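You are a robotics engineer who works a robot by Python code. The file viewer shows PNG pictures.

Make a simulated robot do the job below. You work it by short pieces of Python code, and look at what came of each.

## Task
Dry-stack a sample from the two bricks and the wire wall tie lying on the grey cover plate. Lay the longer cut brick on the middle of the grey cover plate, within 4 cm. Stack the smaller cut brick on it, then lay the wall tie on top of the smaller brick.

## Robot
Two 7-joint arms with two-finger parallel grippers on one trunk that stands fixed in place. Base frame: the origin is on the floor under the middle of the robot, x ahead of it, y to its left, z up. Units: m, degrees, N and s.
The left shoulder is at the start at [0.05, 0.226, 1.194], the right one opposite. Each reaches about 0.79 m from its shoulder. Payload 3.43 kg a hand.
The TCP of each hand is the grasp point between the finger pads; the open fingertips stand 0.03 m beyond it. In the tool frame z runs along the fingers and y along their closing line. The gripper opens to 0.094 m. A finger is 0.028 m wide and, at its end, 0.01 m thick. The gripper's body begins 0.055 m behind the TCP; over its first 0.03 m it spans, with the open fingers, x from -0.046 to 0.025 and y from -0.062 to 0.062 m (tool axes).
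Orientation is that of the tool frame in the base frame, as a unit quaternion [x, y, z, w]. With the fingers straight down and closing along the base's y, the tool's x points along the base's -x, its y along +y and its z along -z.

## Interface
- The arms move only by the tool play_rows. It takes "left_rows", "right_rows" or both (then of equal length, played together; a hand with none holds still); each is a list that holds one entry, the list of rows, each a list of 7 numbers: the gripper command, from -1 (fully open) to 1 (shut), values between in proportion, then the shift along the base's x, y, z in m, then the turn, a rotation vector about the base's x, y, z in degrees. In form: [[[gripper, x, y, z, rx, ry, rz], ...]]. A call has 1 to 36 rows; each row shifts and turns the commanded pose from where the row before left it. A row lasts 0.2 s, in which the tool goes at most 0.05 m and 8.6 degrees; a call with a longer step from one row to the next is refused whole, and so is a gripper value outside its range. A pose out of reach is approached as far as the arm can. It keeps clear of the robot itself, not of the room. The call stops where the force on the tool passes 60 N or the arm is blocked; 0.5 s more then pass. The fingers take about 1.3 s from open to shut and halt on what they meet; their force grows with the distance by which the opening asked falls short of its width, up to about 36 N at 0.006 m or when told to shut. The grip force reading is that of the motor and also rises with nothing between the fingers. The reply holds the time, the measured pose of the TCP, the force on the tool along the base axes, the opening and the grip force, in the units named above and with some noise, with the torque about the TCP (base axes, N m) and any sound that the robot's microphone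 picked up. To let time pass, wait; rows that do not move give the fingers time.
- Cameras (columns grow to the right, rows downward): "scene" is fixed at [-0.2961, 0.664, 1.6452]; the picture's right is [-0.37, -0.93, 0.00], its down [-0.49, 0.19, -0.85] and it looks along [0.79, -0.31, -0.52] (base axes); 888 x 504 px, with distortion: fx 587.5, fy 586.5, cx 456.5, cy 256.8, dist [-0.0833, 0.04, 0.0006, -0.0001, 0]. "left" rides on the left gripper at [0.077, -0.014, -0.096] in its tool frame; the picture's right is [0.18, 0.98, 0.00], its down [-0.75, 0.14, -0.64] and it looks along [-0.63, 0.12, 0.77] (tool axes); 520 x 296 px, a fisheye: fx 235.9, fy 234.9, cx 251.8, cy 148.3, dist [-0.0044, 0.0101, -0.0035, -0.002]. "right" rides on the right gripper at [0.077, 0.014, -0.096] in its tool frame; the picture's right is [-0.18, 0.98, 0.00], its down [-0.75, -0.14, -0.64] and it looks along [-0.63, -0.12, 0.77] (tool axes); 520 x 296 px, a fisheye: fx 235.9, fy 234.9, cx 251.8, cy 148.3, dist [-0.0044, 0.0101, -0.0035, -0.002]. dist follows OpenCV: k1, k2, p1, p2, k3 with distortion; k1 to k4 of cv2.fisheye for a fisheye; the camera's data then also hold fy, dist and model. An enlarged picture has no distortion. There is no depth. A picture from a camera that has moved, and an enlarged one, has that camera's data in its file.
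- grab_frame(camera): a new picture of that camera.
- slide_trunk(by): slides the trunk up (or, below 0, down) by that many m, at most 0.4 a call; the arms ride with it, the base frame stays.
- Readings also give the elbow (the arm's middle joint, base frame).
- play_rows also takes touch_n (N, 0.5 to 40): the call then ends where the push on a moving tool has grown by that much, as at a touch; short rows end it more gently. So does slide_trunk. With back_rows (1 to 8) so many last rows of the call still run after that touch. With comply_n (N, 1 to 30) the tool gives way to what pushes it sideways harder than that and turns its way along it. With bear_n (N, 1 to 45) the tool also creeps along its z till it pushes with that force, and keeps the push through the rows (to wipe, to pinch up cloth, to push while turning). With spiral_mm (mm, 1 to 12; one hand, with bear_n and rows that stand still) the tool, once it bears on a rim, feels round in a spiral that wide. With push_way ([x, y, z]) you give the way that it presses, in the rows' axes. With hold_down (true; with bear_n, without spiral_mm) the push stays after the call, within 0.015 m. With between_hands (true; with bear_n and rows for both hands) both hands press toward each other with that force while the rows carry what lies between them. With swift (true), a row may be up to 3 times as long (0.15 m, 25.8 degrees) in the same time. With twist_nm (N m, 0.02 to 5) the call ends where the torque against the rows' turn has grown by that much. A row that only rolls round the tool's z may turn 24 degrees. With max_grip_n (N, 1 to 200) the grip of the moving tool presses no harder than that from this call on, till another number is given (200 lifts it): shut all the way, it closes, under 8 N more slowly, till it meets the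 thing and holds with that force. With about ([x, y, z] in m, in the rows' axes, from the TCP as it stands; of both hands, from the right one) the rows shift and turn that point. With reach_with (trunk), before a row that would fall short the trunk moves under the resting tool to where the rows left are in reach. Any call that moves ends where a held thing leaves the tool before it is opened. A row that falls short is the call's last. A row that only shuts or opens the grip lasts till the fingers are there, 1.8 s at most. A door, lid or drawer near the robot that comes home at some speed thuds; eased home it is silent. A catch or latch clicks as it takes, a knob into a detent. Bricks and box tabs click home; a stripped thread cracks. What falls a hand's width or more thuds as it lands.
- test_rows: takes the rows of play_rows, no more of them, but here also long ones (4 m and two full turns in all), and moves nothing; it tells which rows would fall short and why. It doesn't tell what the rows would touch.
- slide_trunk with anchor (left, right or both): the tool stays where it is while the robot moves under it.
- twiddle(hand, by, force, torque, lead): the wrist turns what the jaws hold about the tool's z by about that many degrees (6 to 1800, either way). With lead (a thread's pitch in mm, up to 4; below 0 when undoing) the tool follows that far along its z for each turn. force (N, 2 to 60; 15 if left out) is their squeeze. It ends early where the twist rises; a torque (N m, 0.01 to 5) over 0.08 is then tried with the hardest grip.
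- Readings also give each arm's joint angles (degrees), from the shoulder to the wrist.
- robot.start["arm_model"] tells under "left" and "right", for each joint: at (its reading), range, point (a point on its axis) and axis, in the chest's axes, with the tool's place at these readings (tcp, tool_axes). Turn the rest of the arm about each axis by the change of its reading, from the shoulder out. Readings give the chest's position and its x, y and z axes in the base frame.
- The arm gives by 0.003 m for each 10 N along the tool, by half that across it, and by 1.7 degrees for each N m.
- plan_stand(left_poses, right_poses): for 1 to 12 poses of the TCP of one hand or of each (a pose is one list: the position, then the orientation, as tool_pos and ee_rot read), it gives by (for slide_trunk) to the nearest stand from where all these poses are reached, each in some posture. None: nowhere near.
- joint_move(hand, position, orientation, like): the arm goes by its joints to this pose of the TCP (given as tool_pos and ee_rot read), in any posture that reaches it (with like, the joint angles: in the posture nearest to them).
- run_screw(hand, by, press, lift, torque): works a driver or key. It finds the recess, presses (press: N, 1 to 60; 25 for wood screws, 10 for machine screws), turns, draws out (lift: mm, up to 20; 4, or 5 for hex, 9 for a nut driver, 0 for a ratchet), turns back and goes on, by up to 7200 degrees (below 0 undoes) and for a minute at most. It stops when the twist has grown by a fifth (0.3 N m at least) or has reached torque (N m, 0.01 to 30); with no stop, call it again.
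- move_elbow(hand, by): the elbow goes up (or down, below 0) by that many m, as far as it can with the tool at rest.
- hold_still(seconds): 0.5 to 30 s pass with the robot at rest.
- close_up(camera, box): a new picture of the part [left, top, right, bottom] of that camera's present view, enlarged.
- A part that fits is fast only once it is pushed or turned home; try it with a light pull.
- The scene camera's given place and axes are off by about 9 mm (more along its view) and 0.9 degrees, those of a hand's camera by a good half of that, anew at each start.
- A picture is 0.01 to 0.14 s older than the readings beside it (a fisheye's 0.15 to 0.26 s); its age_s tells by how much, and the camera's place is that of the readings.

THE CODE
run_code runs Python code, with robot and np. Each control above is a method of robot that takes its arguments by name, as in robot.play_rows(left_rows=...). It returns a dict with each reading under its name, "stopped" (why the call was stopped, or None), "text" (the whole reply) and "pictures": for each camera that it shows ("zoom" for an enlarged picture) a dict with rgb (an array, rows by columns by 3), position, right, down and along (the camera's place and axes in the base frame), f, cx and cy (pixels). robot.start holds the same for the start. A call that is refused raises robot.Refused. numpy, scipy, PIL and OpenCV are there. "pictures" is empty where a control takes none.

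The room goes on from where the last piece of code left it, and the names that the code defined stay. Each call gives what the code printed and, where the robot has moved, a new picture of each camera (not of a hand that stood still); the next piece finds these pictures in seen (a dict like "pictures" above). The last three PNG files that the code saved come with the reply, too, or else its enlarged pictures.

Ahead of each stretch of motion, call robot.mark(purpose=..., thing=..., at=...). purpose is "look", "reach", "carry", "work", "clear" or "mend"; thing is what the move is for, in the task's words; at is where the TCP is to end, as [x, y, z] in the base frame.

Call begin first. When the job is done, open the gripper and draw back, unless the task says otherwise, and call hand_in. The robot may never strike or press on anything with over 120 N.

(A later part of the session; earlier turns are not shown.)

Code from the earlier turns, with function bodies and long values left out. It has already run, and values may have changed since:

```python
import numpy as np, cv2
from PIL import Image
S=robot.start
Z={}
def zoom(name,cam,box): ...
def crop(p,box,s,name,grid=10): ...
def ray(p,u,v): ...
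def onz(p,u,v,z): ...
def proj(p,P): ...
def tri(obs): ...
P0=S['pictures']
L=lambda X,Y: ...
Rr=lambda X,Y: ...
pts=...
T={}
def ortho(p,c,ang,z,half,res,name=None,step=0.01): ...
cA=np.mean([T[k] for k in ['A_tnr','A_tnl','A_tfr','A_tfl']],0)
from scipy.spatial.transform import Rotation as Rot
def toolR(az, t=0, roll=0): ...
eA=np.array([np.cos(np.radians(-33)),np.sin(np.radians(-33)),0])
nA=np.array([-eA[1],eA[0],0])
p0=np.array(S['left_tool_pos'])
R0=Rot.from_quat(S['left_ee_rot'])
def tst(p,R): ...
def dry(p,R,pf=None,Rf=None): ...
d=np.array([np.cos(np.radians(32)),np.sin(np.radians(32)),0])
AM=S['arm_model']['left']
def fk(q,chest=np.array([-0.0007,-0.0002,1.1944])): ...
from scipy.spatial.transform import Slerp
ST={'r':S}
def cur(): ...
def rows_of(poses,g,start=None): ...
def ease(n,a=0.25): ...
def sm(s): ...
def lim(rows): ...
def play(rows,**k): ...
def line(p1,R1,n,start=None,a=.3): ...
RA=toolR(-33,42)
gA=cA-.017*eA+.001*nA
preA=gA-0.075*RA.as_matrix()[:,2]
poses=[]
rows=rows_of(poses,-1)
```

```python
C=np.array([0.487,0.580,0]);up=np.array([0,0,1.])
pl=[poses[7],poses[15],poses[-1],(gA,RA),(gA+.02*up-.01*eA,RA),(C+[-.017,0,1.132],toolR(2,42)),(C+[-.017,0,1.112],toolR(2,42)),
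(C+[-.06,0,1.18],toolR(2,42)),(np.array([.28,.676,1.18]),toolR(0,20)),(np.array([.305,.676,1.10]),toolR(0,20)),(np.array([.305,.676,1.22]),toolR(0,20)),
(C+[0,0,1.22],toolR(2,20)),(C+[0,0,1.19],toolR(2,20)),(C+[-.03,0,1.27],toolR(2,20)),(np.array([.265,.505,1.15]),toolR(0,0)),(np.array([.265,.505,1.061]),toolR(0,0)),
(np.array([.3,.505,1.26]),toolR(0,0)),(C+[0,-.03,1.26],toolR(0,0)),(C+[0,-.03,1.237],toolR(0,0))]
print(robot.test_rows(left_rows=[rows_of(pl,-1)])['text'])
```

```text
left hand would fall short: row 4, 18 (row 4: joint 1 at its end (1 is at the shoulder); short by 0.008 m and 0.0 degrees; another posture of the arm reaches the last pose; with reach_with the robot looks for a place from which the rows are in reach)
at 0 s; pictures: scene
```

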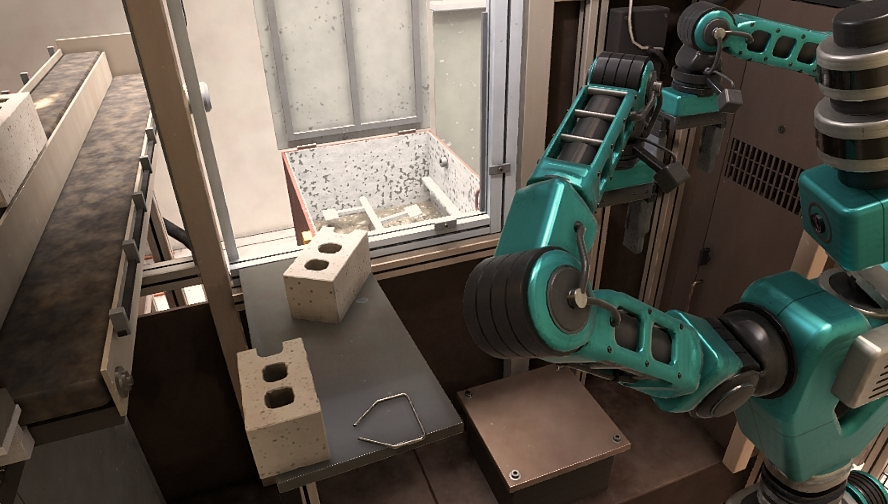

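```python
robot.mark(purpose='reach',thing='longer cut brick',at=[float(x) for x in gA])
r=robot.slide_trunk(by=0.04);ST['r']=r;print(r['text'])
p1,_=cur()
for t,u in [(42,-.017),(44,-.019),(45,-.02)]:
    RA=toolR(-33,t); gA=cA+u*eA+.001*nA; gA[2]=1.112
    preA=gA-0.075*RA.as_matrix()[:,2]
    poses=[(p1+(preA-p1)*np.array([s,s,s**1.5]),toolR(180+147*s,t*sm((s-.25)/.75))) for s in ease(26,.2)]
    rows=rows_of(poses,-1);print(lim(rows),preA)
    print(robot.test_rows(left_rows=[rows+rows_of(line(gA,RA,6,(preA,RA)),-1,(preA,RA))])['text'])
```

```text
clock: 1.1
left_tool_pos: [0.2137, 0.2735, 1.3293]
left_ee_rot: [0.0, 1.0, 0.0, 0.0]
left_wrist_force: [-0.7, 0.8, 0.0]
left_wrist_torque: [0.04, 0.0, -0.02]
left_grip_width: 0.0941
left_grasp_force: 0.0
left_joint angles: [11.6, 122.7, 39.8, 120.2, -32.2, 108.9, -130.2]
left_elbow: [0.0296, 0.4739, 1.4073]
right_tool_pos: [0.3442, 0.0435, 1.3511]
right_ee_rot: [0.002, 1.0, 0.0, 0.001]
right_wrist_force: [0.4, -0.6, 0.5]
right_wrist_torque: [-0.03, 0.0, 0.0]
right_grip_width: 0.0939
right_grasp_force: 0.0
right_joint angles: [140.3, 3.6, -95.9, 73.5, -40.8, 101.6, -107.4]
right_elbow: [0.2468, -0.2227, 1.4676]
trunk travel left (down, up): [-0.262, 0.005]
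chest position: [0.0001, -0.0002, 1.2338]
chest axes: [[1.0, 0.0, -0.0001], [0.0, 1.0, -0.0001], [0.0001, 0.0001, 1.0]]
(26, np.float64(0.024571628304341973), np.float64(8.132429497415446)) [0.5466 0.5898 1.1677]
left hand would fall short: row 31 (row 31: joint 1 at its end (1 is at the shoulder); short by 0.008 m and 0.0 degrees; another posture of the arm reaches the last pose; with reach_with the robot looks for a place from which the rows are in reach)
(26, np.float64(0.02458577154599906), np.float64(8.229130239371488)) [0.5433 0.5919 1.166 ]
left hand would fall short: row 32 (row 32: joint 1 at its end (1 is at the shoulder); short by 0.006 m and 0.0 degrees; another posture of the arm reaches the last pose; with reach_with the robot looks for a place from which the rows are in reach)
(26, np.float64(0.024594561948365158), np.float64(8.278723817226348)) [0.5417 0.593  1.165 ]
left hand would fall short: row 31 (row 31: joint 1 at its end (1 is at the shoulder); short by 0.004 m and 0.0 degrees; another posture of the arm reaches the last pose; with reach_with the robot looks for a place from which the rows are in reach)
at 1 s; pictures: scene, right, left
```

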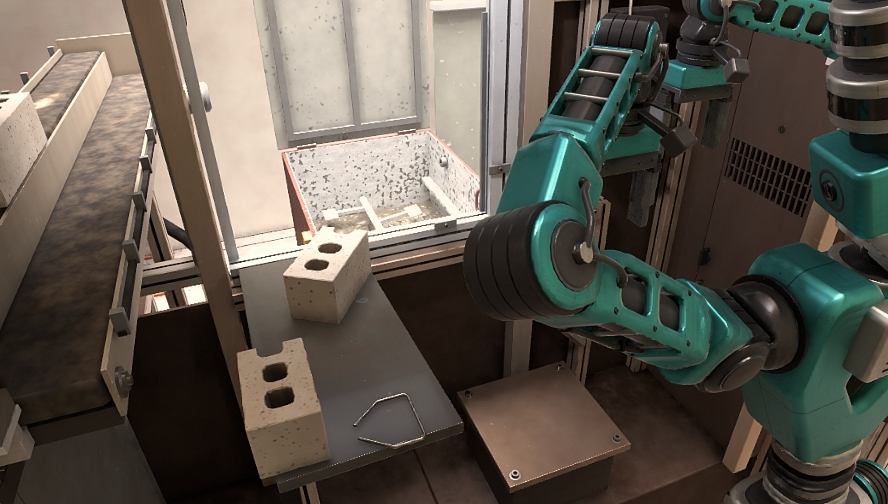

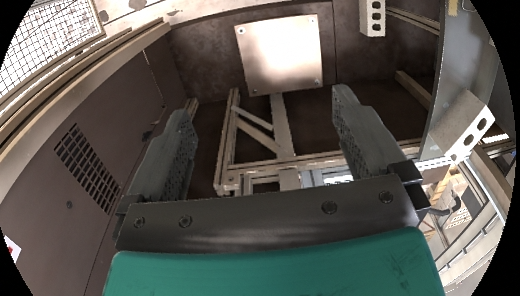

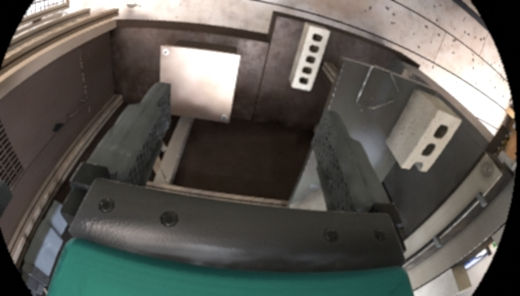

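```python
from scipy.optimize import least_squares
rng_=np.array(AM['range']);CH=np.array(ST['r']['chest position']);q0=np.array(ST['r']['left_joint angles'])
def ik(p,R,qi,w=1e-5,fix=None):
    Rm=R.as_matrix()
    def f(q):
        pp,RR,_=fk(q,CH)
        e=[pp-p,0.2*Rot.from_matrix(RR@Rm.T).as_rotvec(),w*(q-qi)]
        if fix: e.append([0.01*(q[fix[0]]-fix[1])])
        return np.concatenate(e)
    s=least_squares(f,np.clip(qi,rng_[:,0]+1.1,rng_[:,1]-1.1),bounds=(rng_[:,0]+1,rng_[:,1]-1))
    return s.x,np.linalg.norm(s.fun[:6])
RA=toolR(-33,42); gA=cA-.017*eA+.001*nA; gA[2]=1.112
preA=gA-0.075*RA.as_matrix()[:,2]
hiA=np.array([.50,.575,1.24]);RH=toolR(-33,42)
for tgt,RR in [(preA,RA),(hiA,RH)]:
  for j3 in [-140,-120,-100,-80,-60,-40,-20,0]:
    best=None
    for j5,j6,j7 in [(-60,60,0),(0,60,0),(60,60,0),(-120,60,0),(120,60,0)]:
        q,e=ik(tgt,RR,np.array([100,50,j3,30,j5,j6,j7.]),fix=(2,j3))
        if e<1e-3 and q[5]>0 and (best is None or np.abs(q-q0).sum()<np.abs(best-q0).sum()): best=q
    if best is None: print(j3,None);continue
    F=[fk(q0+(best-q0)*s,CH) for s in np.linspace(0,1,21)]
    P=np.array([f[0] for f in F]);d=(tgt-P[0]);d/=np.linalg.norm(d)
    print(j3,np.round(best),'dev',np.linalg.norm(np.cross(P-P[0],d),axis=1).max().round(3),'min',P.min(0),'max',P.max(0),'wristmaxy',max(f[2][5][1] for f in F).round(3),'elbow',F[-1][2][3])
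```

```text
Traceback (most recent call last):
  File "code14", line 20
    q,e=ik(tgt,RR,np.array([100,50,j3,30,j5,j6,j7.]),fix=(2,j3))
                                                  ^
SyntaxError: invalid syntax
at 1 s; pictures: none, as the robot has not moved
```

```python
from scipy.optimize import least_squares
rng_=np.array(AM['range']);CH=np.array(ST['r']['chest position']);q0=np.array(ST['r']['left_joint angles'])
def ik(p,R,qi,w=1e-5,fix=None):
    Rm=R.as_matrix()
    def f(q):
        pp,RR,_=fk(q,CH)
        e=[pp-p,0.2*Rot.from_matrix(RR@Rm.T).as_rotvec(),w*(q-qi)]
        if fix: e.append([0.01*(q[fix[0]]-fix[1])])
        return np.concatenate(e)
    s=least_squares(f,np.clip(qi,rng_[:,0]+1.1,rng_[:,1]-1.1),bounds=(rng_[:,0]+1,rng_[:,1]-1),max_nfev=60)
    return s.x,np.linalg.norm(s.fun[:6])
RA=toolR(-33,42); gA=cA-.017*eA+.001*nA; gA[2]=1.112
preA=gA-0.075*RA.as_matrix()[:,2]
hiA=np.array([.50,.575,1.24]);RH=toolR(-33,42)
for tgt,RR in [(preA,RA),(hiA,RH)]:
  for j3 in [-140,-120,-100,-80,-60,-40,-20,0]:
    best=None
    for j5,j6,j7 in [(-60,60,0),(30,60,0),(120,60,0)]:
        q,e=ik(tgt,RR,np.array([100,50,j3,30,j5,j6,j7],float),fix=(2,j3))
        if e<1e-3 and q[5]>0 and (best is None or np.abs(q-q0).sum()<np.abs(best-q0).sum()): best=q
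    if best is None: print(j3,None);continue
    F=[fk(q0+(best-q0)*s,CH) for s in np.linspace(0,1,21)]
    P=np.array([f[0] for f in F]);d=(tgt-P[0]);d/=np.linalg.norm(d)
    print(j3,np.round(best),'dev',np.linalg.norm(np.cross(P-P[0],d),axis=1).max().round(3),'min',P.min(0),'max',P.max(0),'wristmaxy',max(f[2][5][1] for f in F).round(3),'elbow',F[-1][2][3])
```

```text
-140 [ 118.   58. -140.   30.  -21.   75.  -73.] dev 0.079 min [0.2143 0.273  1.1224] max [0.5466 0.5898 1.3412] wristmaxy 0.659 elbow [0.2084 0.4772 1.2993]
-120 [ 112.   61. -120.   30.  -37.   77.  -69.] dev 0.064 min [0.2143 0.273  1.1427] max [0.5466 0.5898 1.347 ] wristmaxy 0.659 elbow [0.2056 0.4822 1.285 ]
-100 [ 105.   62. -100.   30.  -51.   80.  -67.] dev 0.079 min [0.2143 0.273  1.1568] max [0.5466 0.5898 1.3534] wristmaxy 0.664 elbow [0.2057 0.4845 1.2709]
-80 [ 97.  62. -80.  30. -65.  83. -65.] dev 0.095 min [0.2143 0.273  1.1657] max [0.5466 0.5898 1.3608] wristmaxy 0.671 elbow [0.2083 0.4846 1.2572]
-60 [ 90.  61. -60.  30. -78.  86. -64.] dev 0.114 min [0.2143 0.273  1.1677] max [0.5466 0.5898 1.3696] wristmaxy 0.677 elbow [0.2134 0.4822 1.2441]
-40 [ 84.  58. -40.  30. -93.  90. -63.] dev 0.136 min [0.2143 0.273  1.1677] max [0.5466 0.5983 1.3801] wristmaxy 0.684 elbow [0.2213 0.4772 1.2318]
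-20 [  80.   55.  -20.   30. -110.   95.  -64.] dev 0.163 min [0.2143 0.273  1.1677] max [0.5466 0.6191 1.394 ] wristmaxy 0.692 elbow [0.2325 0.4689 1.2215]
0 [  79.   50.   -0.   30. -129.   99.  -67.] dev 0.197 min [0.2143 0.273  1.1677] max [0.5466 0.6465 1.4109] wristmaxy 0.704 elbow [0.2469 0.4571 1.2154]
-140 [ 141.   68. -140.   49.  -40.   78.  -59.] dev 0.061 min [0.2143 0.273  1.2108] max [0.5015 0.575  1.3428] wristmaxy 0.644 elbow [0.1422 0.5015 1.3234]
-120 [ 131.   71. -120.   49.  -51.   82.  -56.] dev 0.054 min [0.2143 0.273  1.2236] max [0.5    0.575  1.3478] wristmaxy 0.644 elbow [0.145  0.5063 1.303 ]
-100 [ 119.   72. -100.   49.  -61.   85.  -54.] dev 0.064 min [0.2143 0.273  1.2327] max [0.5    0.575  1.3532] wristmaxy 0.644 elbow [0.15   0.5083 1.2859]
-80 [107.  72. -80.  49. -69.  88. -52.] dev 0.074 min [0.2143 0.273  1.2385] max [0.5    0.575  1.3586] wristmaxy 0.647 elbow [0.1566 0.5083 1.2704]
-60 [ 96.  71. -60.  49. -78.  92. -51.] dev 0.084 min [0.2143 0.273  1.24  ] max [0.5    0.575  1.3647] wristmaxy 0.649 elbow [0.1656 0.5063 1.255 ]
-40 [ 85.  68. -40.  49. -89.  97. -50.] dev 0.097 min [0.2143 0.273  1.24  ] max [0.5    0.575  1.3722] wristmaxy 0.652 elbow [0.1784 0.5015 1.2389]
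-20 [  78.   62.  -20.   49. -102.  103.  -51.] dev 0.114 min [0.2143 0.273  1.24  ] max [0.5    0.5827 1.3813] wristmaxy 0.656 elbow [0.1975 0.4916 1.2226]
0 [  76.   55.   -0.   49. -121.  111.  -54.] dev 0.139 min [0.2143 0.273  1.24  ] max [0.5    0.6    1.3936] wristmaxy 0.663 elbow [0.2251 0.4734 1.2099]
at 1 s; pictures: none, as the robot has not moved
```

```python
preA=gA-0.09*RA.as_matrix()[:,2]
qA,e=ik(preA,RA,np.array([97,62,-75,30,-65,83,-65.]),fix=(2,-75));print(qA,e,preA)
tips=np.array([[sx*.014,sy*.06,.03] for sx in(-1,1) for sy in(-1,1)]+[[sx,sy*.062,-.055] for sx in(-.046,.025) for sy in(-1,1)]+[[.1,-.014,-.08]])
zs=[]
for s in np.linspace(0,1,21):
    p,R,_=fk(q0+(qA-q0)*s,CH);zs.append((p+tips@R.T)[:,2].min())
print(np.round(zs,3))
assert min(zs)>1.14 and e<1e-3
robot.mark(purpose='reach',thing='longer cut brick',at=[float(x) for x in gA])
r=robot.joint_move(hand='left',position=[float(x) for x in preA],orientation=[float(x) for x in RA.as_quat()],like=[float(x) for x in qA]);ST['r']=r;print(r['text'])
```

```text
[ 97.1052  62.606  -75.      29.7661 -68.8386  85.4413 -64.3445] 2.1202799179972933e-07 [0.5382 0.5953 1.1789]
[1.299 1.304 1.308 1.31  1.309 1.305 1.298 1.288 1.276 1.262 1.248 1.232
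 1.216 1.201 1.187 1.174 1.163 1.154 1.148 1.146 1.147]
clock: 4.9
left_tool_pos: [0.5391, 0.5946, 1.1783]
left_ee_rot: [0.896, -0.265, 0.341, 0.102]
left_wrist_force: [0.4, -0.7, 0.5]
left_wrist_torque: [-0.01, 0.01, -0.04]
left_grip_width: 0.0941
left_grasp_force: 0.0
left_joint angles: [97.5, 62.6, -76.1, 29.9, -68.3, 85.3, -64.1]
left_elbow: [0.2036, 0.4866, 1.2592]
right_tool_pos: [0.344, 0.0437, 1.3514]
right_ee_rot: [0.002, 1.0, 0.0, 0.002]
right_wrist_force: [-0.6, -0.3, -0.1]
right_wrist_torque: [-0.02, 0.05, -0.03]
right_grip_width: 0.0939
right_grasp_force: 0.1
right_joint angles: [140.4, 3.5, -95.9, 73.3, -40.8, 101.6, -107.4]
right_elbow: [0.2471, -0.2239, 1.4644]
trunk travel left (down, up): [-0.262, 0.005]
chest position: [0.0001, -0.0003, 1.2337]
chest axes: [[1.0, 0.0, -0.0001], [0.0, 1.0, 0.0], [0.0001, 0.0, 1.0]]
at 5 s; pictures: scene, left
```

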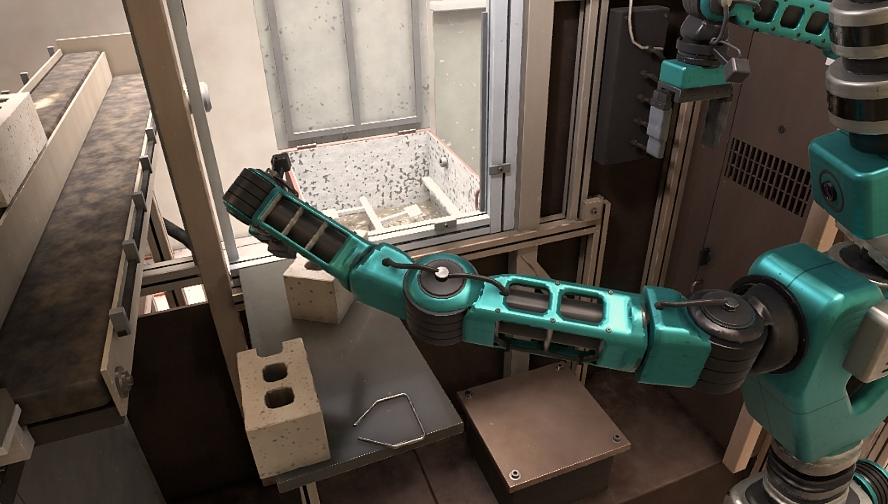

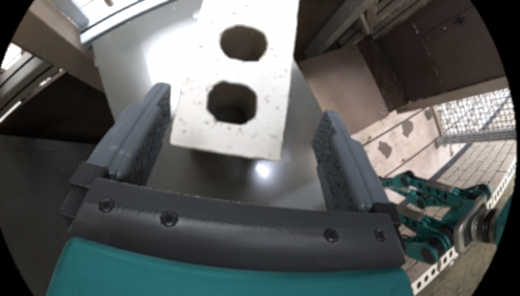

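```python
H1=robot.grab_frame(camera='left')['pictures']['left'];pose1=cur()
z=zoom('h1','left',[130,0,380,200]);
ortho(H1,cA,-33,1.118,(.11,.07),.00025,'a.png')
zoom('g4','scene',[630,40,760,170]);
```

```text
h1 (520, 520, 3) 374.3 251.3 369.1 [0.5396 0.6115 1.3029] [-0.4184 -0.8995  0.1257] [-0.9076  0.4192 -0.0218] [-0.0331 -0.1232 -0.9918]
g4 (505, 888, 3) 2180.0 -461.0 830.5 [-0.2961  0.664   1.6452] [-0.3666 -0.9304  0.    ] [-0.4853  0.1913 -0.8531] [ 0.7937 -0.3128 -0.5217]
at 5 s; pictures: h1.png, a.png, g4.png
```

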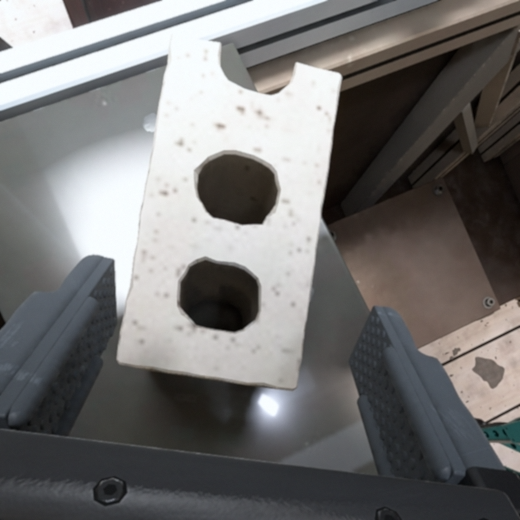

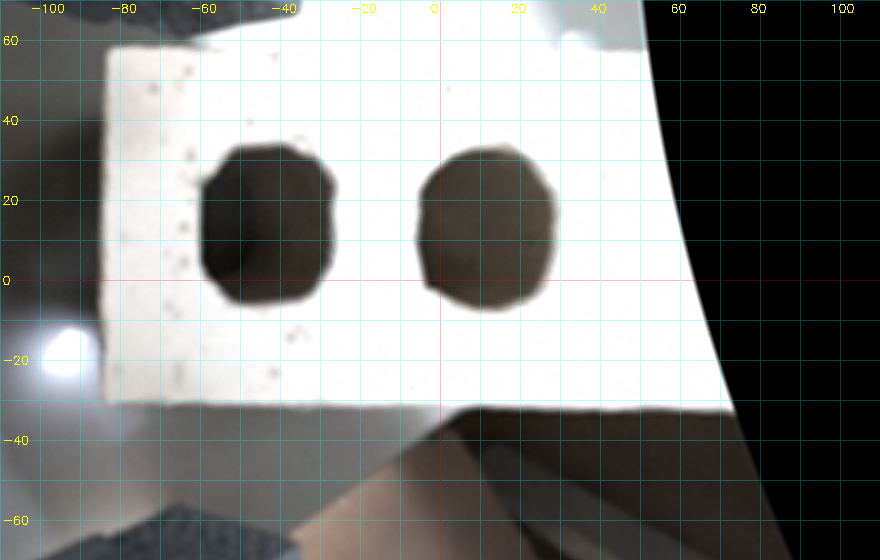

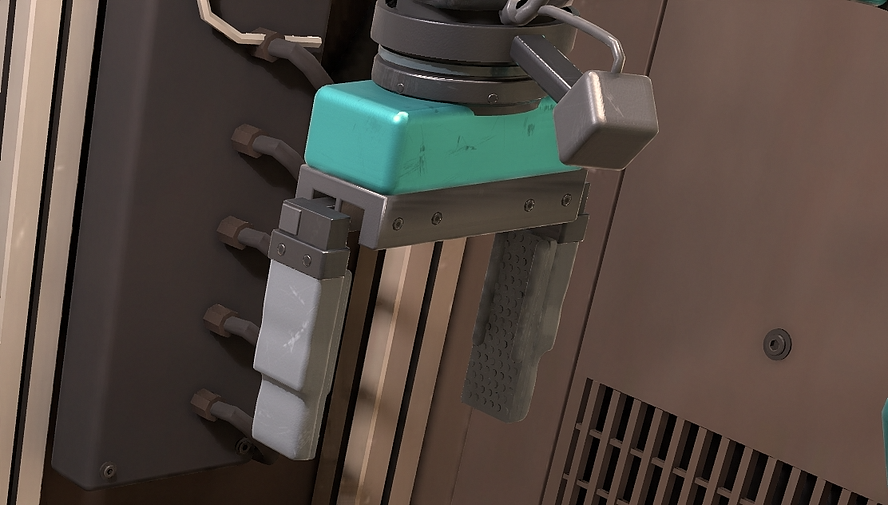

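```python
def toolpts(pose,P): return pose[0]+np.array(P)@pose[1].as_matrix().T
print(ST['r']['left_ee_rot'],ST['r']['left_tool_pos'])
h=Z['h1']
Rm=pose1[1].as_matrix();print('cam in tool',Rm.T@(h['position']-pose1[0]),Rm.T@h['right'],Rm.T@h['down'],Rm.T@h['along'])
FP=[[sx*.014,sy*.047,.03] for sy in(-1,1) for sx in(1,-1)]
print(proj(h,toolpts(pose1,FP)))
def ann(p,name,s=2):
    im=cv2.resize(p['rgb'],None,fx=s,fy=s,interpolation=cv2.INTER_CUBIC)
    for u,v in proj(p,toolpts(pose1,FP)): cv2.circle(im,(int((u+.5)*s),int((v+.5)*s)),3,(255,0,0),-1)
    Image.fromarray(im).save(name)
zoom('h2','left',[150,75,350,200]);zoom('h3','left',[70,60,420,260])
ann(Z['h2'],'a.png');ann(Z['h3'],'b.png');ann(Z['h1'],'c.png')
```

```text
[0.896, -0.265, 0.341, 0.102] [0.5391, 0.5946, 1.1783]
cam in tool [ 0.0764 -0.0142 -0.0989] [0.186  0.9825 0.0001] [-0.7534  0.1426 -0.6418] [-0.6307  0.1193  0.7668]
[[129.1135 256.3957]
 [130.483  321.4793]
 [376.1911 299.5895]
 [350.7189 355.5221]]
h2 (520, 520, 3) 555.4 265.1 289.3 [0.5396 0.6115 1.3029] [-0.4184 -0.8995  0.1257] [-0.9076  0.4192 -0.0218] [-0.0331 -0.1232 -0.9918]
h3 (520, 520, 3) 254.4 275.6 239.2 [0.5396 0.6115 1.3029] [-0.4184 -0.8995  0.1257] [-0.9076  0.4192 -0.0218] [-0.0331 -0.1232 -0.9918]
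at 5 s; pictures: a.png, b.png, c.png
```

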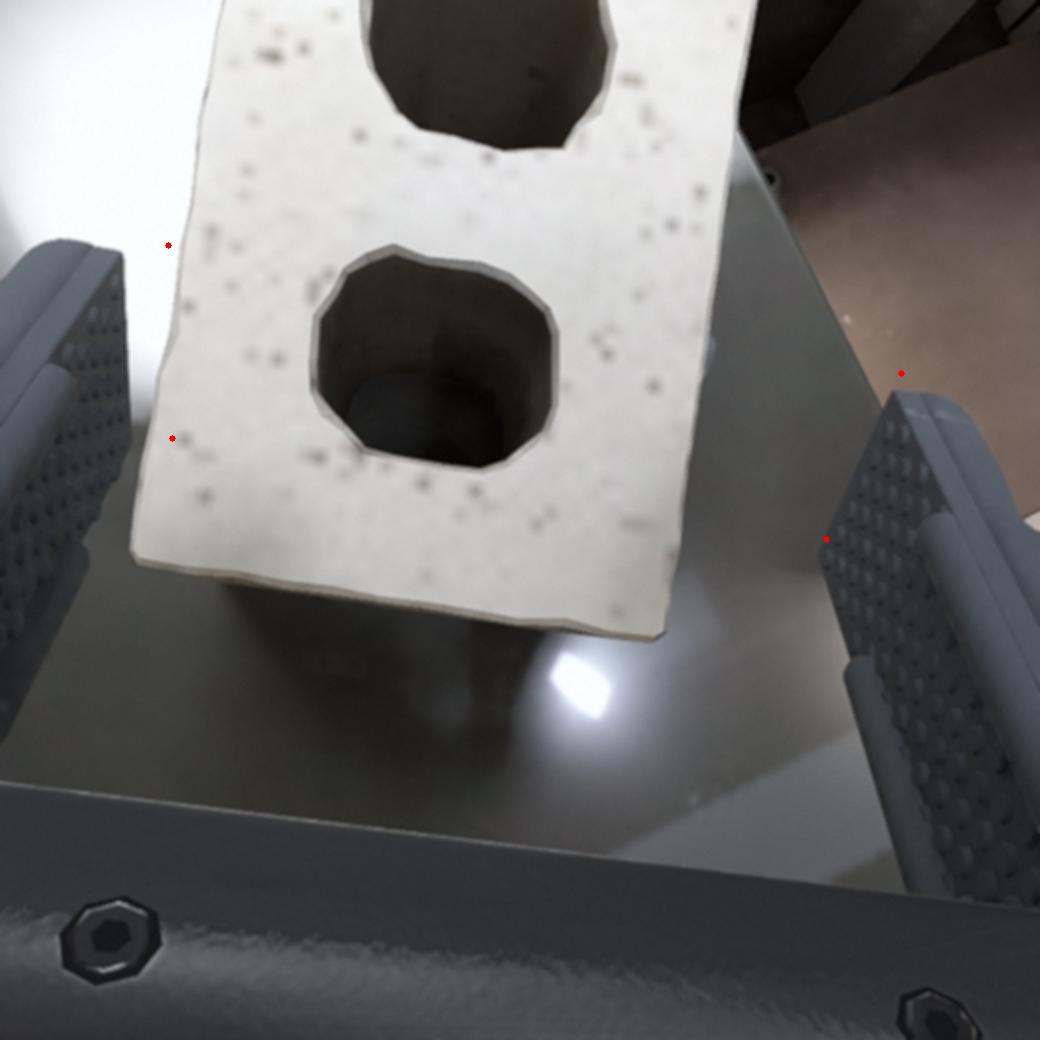

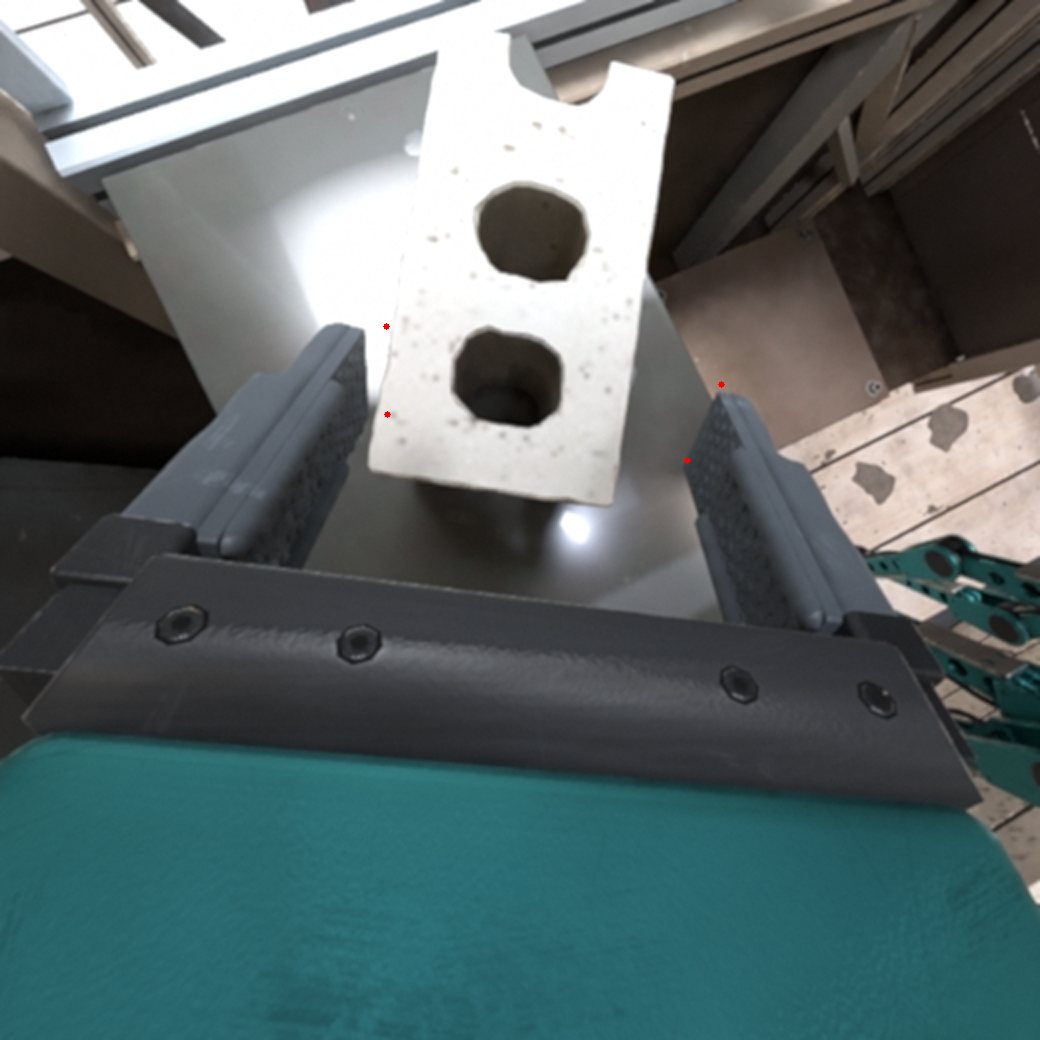

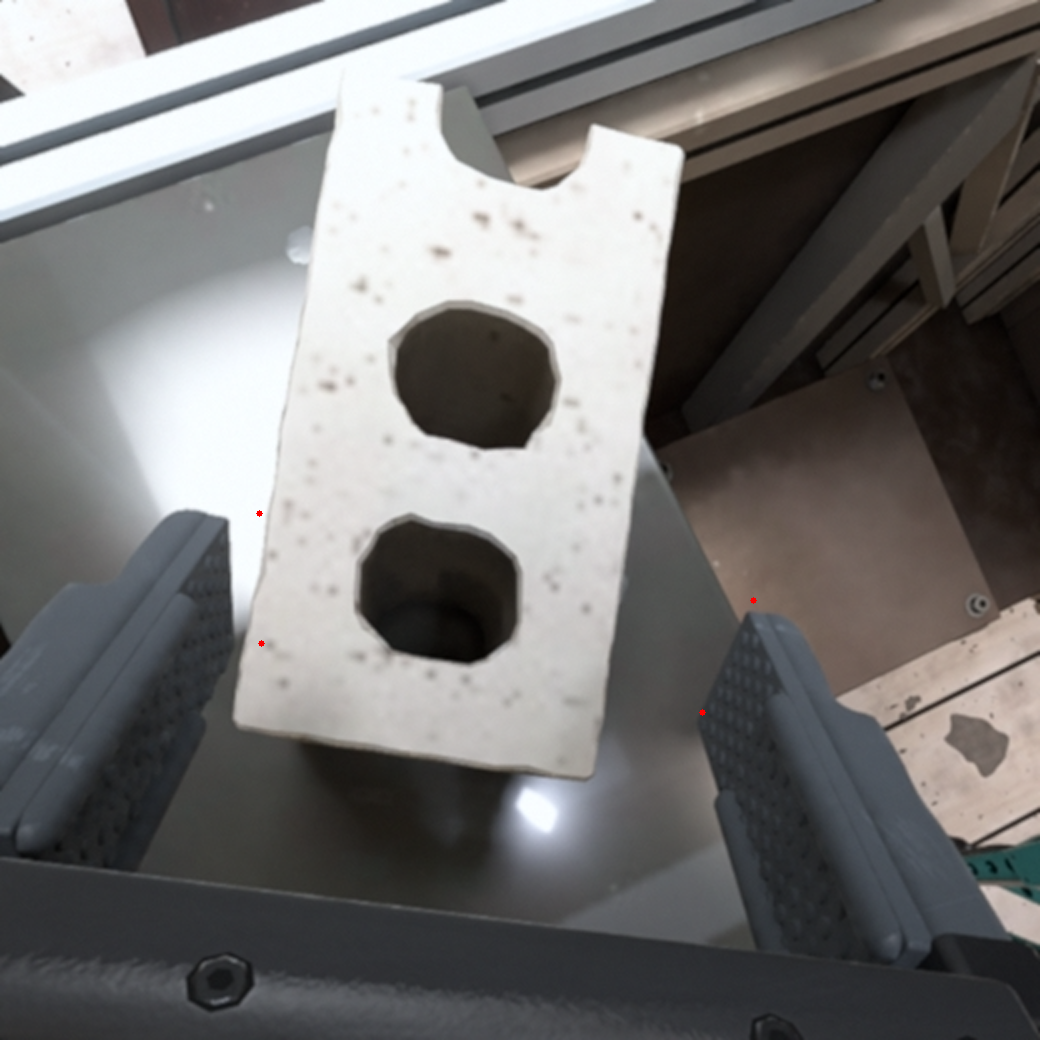

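```python
l0=P0['left'];Rm0=R0.as_matrix()
camT=np.array([.077,-.0141,-.0964]);
camR=Rm0.T@np.stack([l0['right'],l0['down'],l0['along']],1); camR=Rot.from_matrix(camR).as_matrix()
print(camR)
def incam(p,x):
    R=Rot.from_rotvec(x[3:6]).as_matrix()@camR
    q=dict(p);q.update(position=camT+x[:3],right=R[:,0],down=R[:,1],along=R[:,2]);return q
hh=lambda u,v:(u/2-.5,v/2-.5)
pairs=[('h2',(123,253),(893,391),[.013,.049,.03]),('h2',(131,437),(820,552),[-.013,.049,.03]),
('h2',(62,366),(935,515),[.012,.048,.005]),('h2',(82,545),(858,657),[-.012,.048,.005]),
('h2',(111,938),(938,1022),[.025,.023,-.062]),('h3',(359,643),(739,684),[.025,.023,-.062]),('h3',(181,624),(877,700),[.025,.042,-.062]),
('h3',(157,555),(897,646),[.025,.05,-.055]),('h3',(22,720),(982,803),[.025,.05,-.075])]
def f(x):
    e=[x[:3]/.003,x[3:6]/np.radians(.4)]
    for i,(n,a,b,g) in enumerate(pairs):
        P=x[6+3*i:9+3*i];c=incam(Z[n],x)
        uv=proj(c,[P*[1,-1,1],P]);e.append((uv-np.array([hh(*a),hh(*b)])).ravel()/(1.0 if i not in(2,3) else 2.5))
        e.append((P-g)/(np.array([.001,.003,.0007]) if i<2 else np.array([.0015,.02,.02]) ))
    return np.concatenate(e)
s=least_squares(f,np.concatenate([np.zeros(6)]+[p[3] for p in pairs]))
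XC=s.x[:6];print(XC[:3],np.degrees(XC[3:]),s.cost);print(s.x[6:].reshape(-1,3))
cov=np.linalg.inv(s.jac.T@s.jac);print(np.sqrt(np.diag(cov))[:6])
def toolpose(p):
    Rc=Rot.from_matrix(np.stack([p['right'],p['down'],p['along']],1)).as_matrix();Rt=Rc@camR.T
    return p['position']-Rt@camT,Rt
def fixc(p,x=None):
    x=XC if x is None else x
    t,Rt=toolpose(p);R=Rt@Rot.from_rotvec(x[3:6]).as_matrix()@camR
    q=dict(p);q.update(position=t+Rt@(camT+x[:3]),right=R[:,0],down=R[:,1],along=R[:,2]);return q
print(toolpose(Z['h1']))
h=fixc(Z['h1'])
ortho(h,cA,-33,1.118,(.11,.07),.00025,'a.png')
for k,a,b in [('tnl',(234,724),(247,252)),('tnr',(595,776),(460,277)),('tfr',(683,150),(603,68)),('tfl',(343,72),(413,50))]:
    print(k,tri([(h,*hh(*a)),(Z['sA'],*b)]),tri([(h,*hh(*a)),pts['A_'+k][0]]),T['A_'+k])
```

```text
[[ 0.1817 -0.7534 -0.632 ]
 [ 0.9834  0.1398  0.1161]
 [ 0.0009 -0.6426  0.7662]]
[ 0.0005  0.0035 -0.0002] [ 0.2914 -0.1167 -0.4583] 6.684656344333214
[[ 0.0135  0.0489  0.0301]
 [-0.0132  0.0489  0.0299]
 [ 0.0121  0.0481  0.0052]
 [-0.0115  0.0479  0.0053]
 [ 0.0248  0.0221 -0.0655]
 [ 0.0248  0.0222 -0.0656]
 [ 0.0247  0.0405 -0.0656]
 [ 0.0256  0.047  -0.0578]
 [ 0.0239  0.0483 -0.0761]]
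[0.0015 0.0005 0.0022 0.0018 0.0062 0.0025]
(array([0.5373, 0.5954, 1.1798]), array([[ 0.6287, -0.5422,  0.5575],
       [-0.4013, -0.8403, -0.3646],
       [ 0.6661,  0.0055, -0.7458]]))
tnl (array([0.5608, 0.6391, 1.117 ]), [0.004052249568085853, 0.004052249568085885]) (array([0.5624, 0.6434, 1.1146]), [0.0005137021350970821, 0.0005137021350968994]) [0.5586 0.6353 1.118 ]
tnr (array([0.5129, 0.5636, 1.1147]), [0.0034072801838869885, 0.003407280183887134]) (array([0.5123, 0.5676, 1.1151]), [0.0008251527142688188, 0.0008251527142686848]) [0.5081 0.561  1.1189]
tfr (array([0.6589, 0.4694, 1.1115]), [0.00373539538784254, 0.0037353953878423505]) (array([0.6532, 0.4767, 1.114 ]), [0.0016214424355157477, 0.0016214424355160187]) [0.6453 0.4692 1.1201]
tfl (array([0.7024, 0.5479, 1.1151]), [0.004669092231537944, 0.004669092231537795]) (array([0.7039, 0.5517, 1.1118]), [0.00025349318999713384, 0.00025349318999692063]) [0.6977 0.5439 1.1178]
at 5 s; pictures: a.png
```

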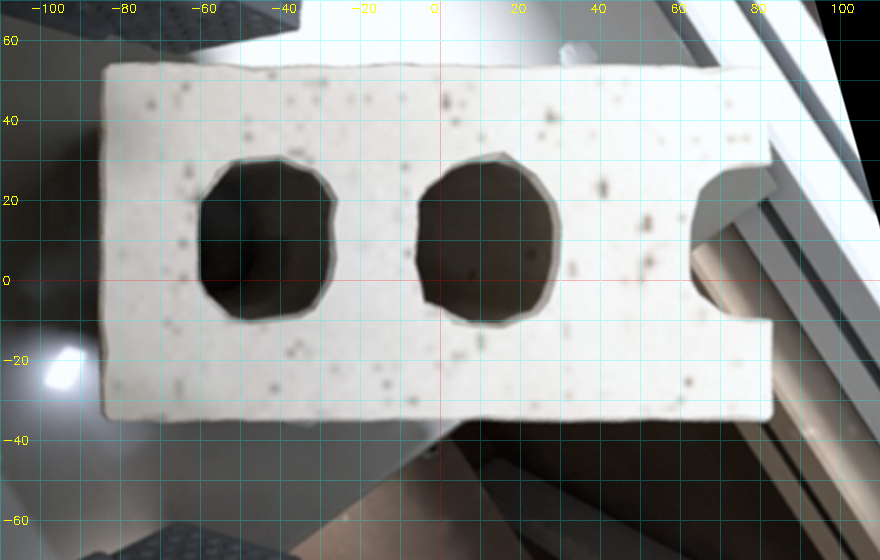

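```python
RA=toolR(-33.2,52); gA=cA-.026*eA+.0093*nA; gA[2]=1.107
midA=gA-.018*eA; midA[2]=1.153
ps=line(midA,RA,6)
t=robot.test_rows(left_rows=[rows_of(ps+line(gA,RA,6,(midA,RA)),-1)])['text'];print(t,gA,midA)
if 'every row' in t:
    robot.mark(purpose='reach',thing='longer cut brick',at=[float(x) for x in gA])
    play(rows_of(ps,-1,(preA,toolR(-33,42))))
```

```text
every row is in reach [0.5857 0.5743 1.107 ] [0.5706 0.5841 1.153 ]
clock: 6.4
left_tool_pos: [0.5705, 0.5839, 1.1515]
left_ee_rot: [0.862, -0.254, 0.421, 0.124]
left_wrist_force: [0.1, -0.2, 0.2]
left_wrist_torque: [0.01, -0.01, -0.01]
left_grip_width: 0.0941
left_grasp_force: 0.2
left_joint angles: [89.0, 59.6, -70.2, 24.7, -58.7, 78.4, -71.1]
left_elbow: [0.2231, 0.4739, 1.2395]
left joints allow a turn about the tool's z of: [100.0, -240.0]
trunk travel left (down, up): [-0.262, 0.005]
chest position: [0.0001, -0.0003, 1.2336]
at 6 s; pictures: scene, left
```

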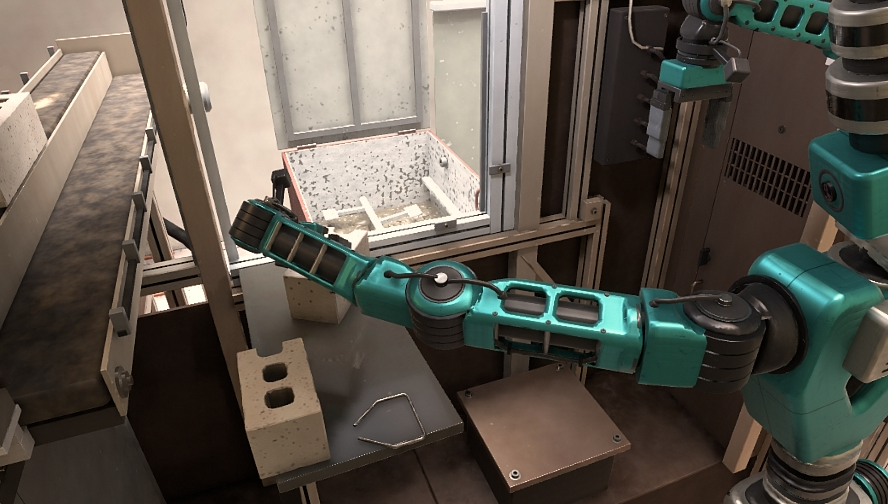

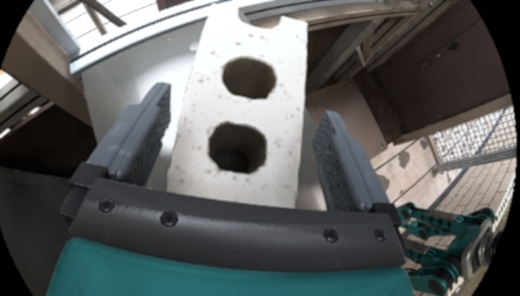

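```python
zoom('h4','left',[130,0,380,220]);h4=fixc(Z['h4']);tp,Rt=toolpose(Z['h4']);print(tp,Rt,(tp-cA)@nA,(cur()[0]-cA)@nA)
ortho(h4,cA,-33,1.116,(.11,.07),.00025,'a.png');ortho(h,cA,-33,1.116,(.11,.07),.00025,'b.png');
```

```text
h4 (520, 520, 3) 374.3 251.3 349.9 [0.5533 0.6121 1.2727] [-0.4406 -0.8861  0.1442] [-0.8899  0.4098 -0.2002] [ 0.1183 -0.2166 -0.9691]
[0.5698 0.5844 1.1528] [[ 0.5156 -0.5438  0.6621]
 [-0.3329 -0.8392 -0.4301]
 [ 0.7895  0.0014 -0.6137]] 0.009111154619872407 0.009067250268250325
at 6 s; pictures: h4.png, a.png, b.png
```

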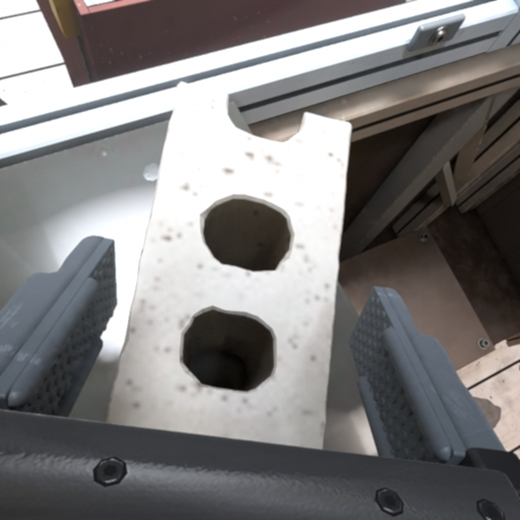

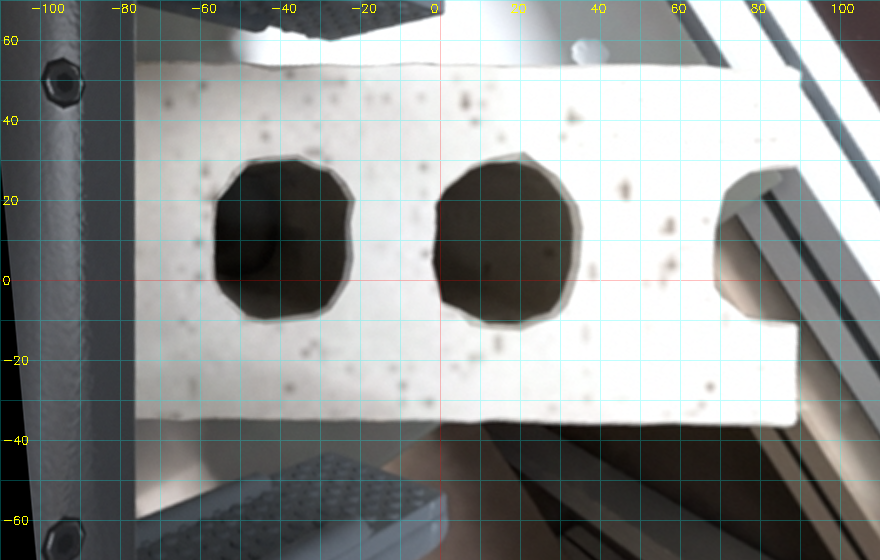

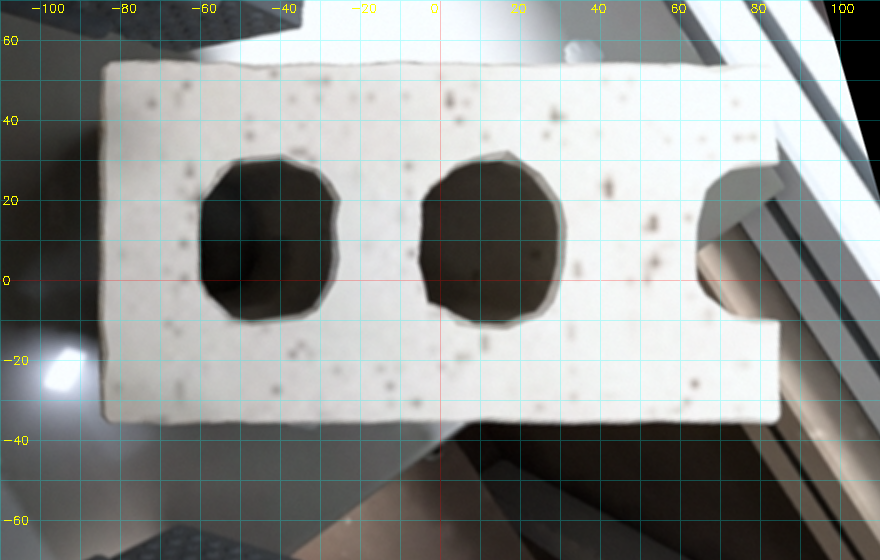

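```python
gA=gA+.0002*nA
r=play(rows_of(line(gA,RA,9,(midA,RA),.2),-1,(midA,RA)),touch_n=7)
```

```text
clock: 8.8
left_tool_pos: [0.5806, 0.5772, 1.1235]
left_ee_rot: [0.862, -0.254, 0.421, 0.125]
left_wrist_force: [-0.9, -0.7, 1.2]
left_wrist_torque: [-0.11, 0.07, -0.03]
left_grip_width: 0.0941
left_grasp_force: 0.1
left_joint angles: [85.3, 57.3, -69.2, 22.2, -57.2, 76.3, -73.7]
left_elbow: [0.2306, 0.4707, 1.2267]
left joints allow a turn about the tool's z of: [100.0, -250.0]
trunk travel left (down, up): [-0.261, 0.005]
chest position: [-0.0003, -0.0006, 1.2336]
stopped in row 7 (left hand): the force on the tool changed by as much as was asked; the commanded pose now lies on the row's line, as far along as the tool got
at 9 s; pictures: scene, left
```

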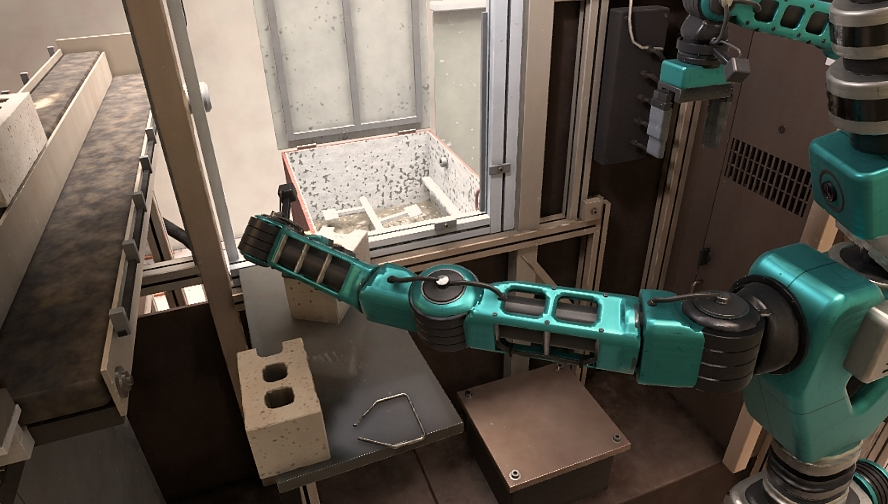

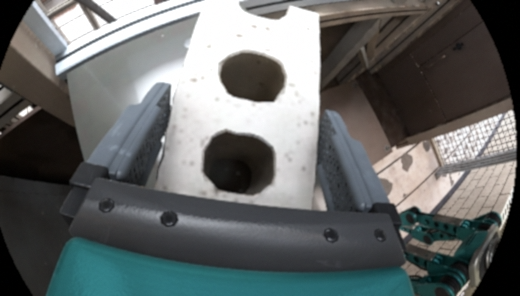

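```python
zoom('h5','left',[130,0,380,220]);h5=fixc(Z['h5']);tp,Rt=toolpose(Z['h5']);print(tp,Rt,(tp-cA)@nA,(cur()[0]-cA)@nA)
zoom('h6','left',[140,70,360,220])
Image.fromarray(cv2.resize(Z['h6']['rgb'],None,fx=2,fy=2,interpolation=cv2.INTER_CUBIC)).save('b.png')
ortho(h5,cA,-33,1.116,(.11,.07),.00025,'a.png');
```

```text
h5 (520, 520, 3) 374.3 251.3 349.9 [0.5634 0.6066 1.2438] [-0.4407 -0.8857  0.1459] [-0.8899  0.4098 -0.2003] [ 0.1177 -0.2181 -0.9688]
[0.5798 0.5787 1.1239] [[ 0.516  -0.5441  0.6616]
 [-0.3318 -0.839  -0.4312]
 [ 0.7897  0.003  -0.6135]] 0.009795071301528912 0.008949011716667815
h6 (520, 520, 3) 494.9 264.9 268.2 [0.5634 0.6066 1.2438] [-0.4407 -0.8857  0.1459] [-0.8899  0.4098 -0.2003] [ 0.1177 -0.2181 -0.9688]
at 9 s; pictures: h6.png, b.png, a.png
```

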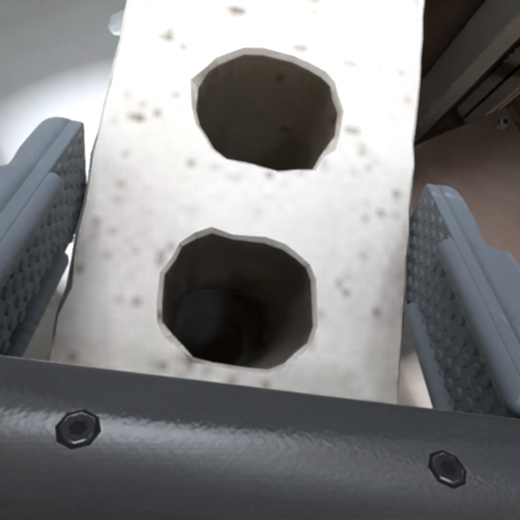

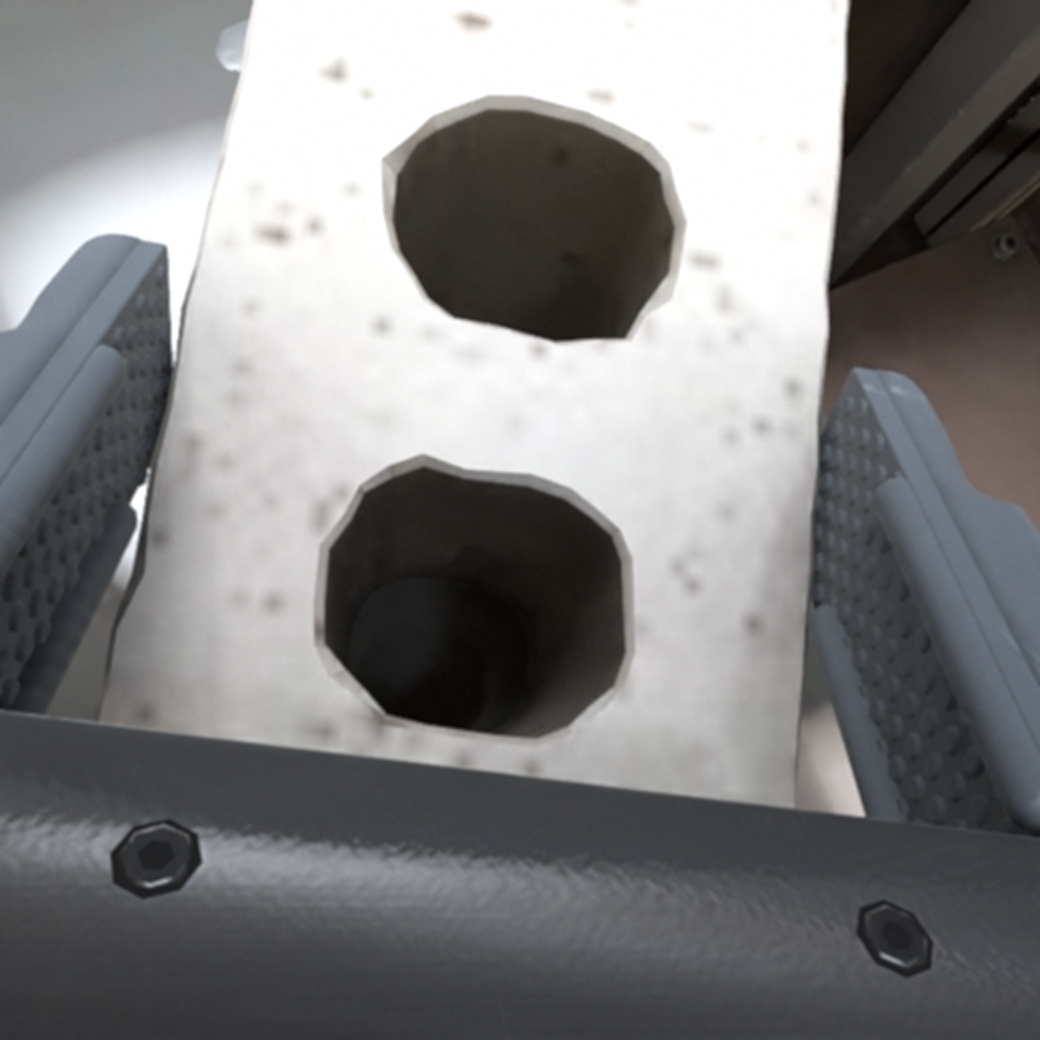

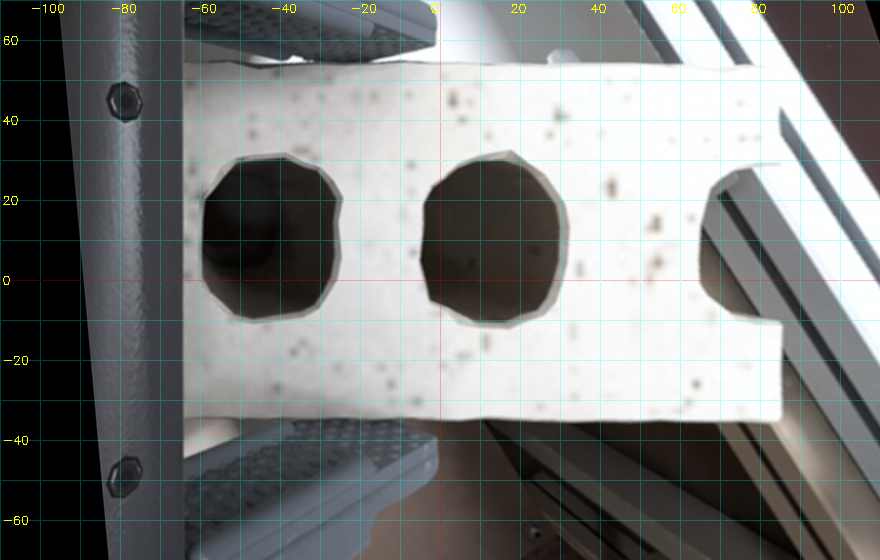

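```python
r=robot.hold_still(seconds=0.6);ST['r']=r
for k in ['left_tool_pos','left_ee_rot','left_wrist_force','left_wrist_torque','chest position']: print(k,r[k])
print((cur()[0]-cA)@nA,(cur()[0]-cA)@eA)
```

```text
left_tool_pos [0.5805, 0.5771, 1.1235]
left_ee_rot [0.862, -0.254, 0.421, 0.124]
left_wrist_force [0.6, 0.5, 2.8]
left_wrist_torque [-0.03, 0.0, -0.02]
chest position [-0.0001, -0.0005, 1.2337]
0.008810680756371692 -0.03185876708968258
at 9 s; pictures: scene
```

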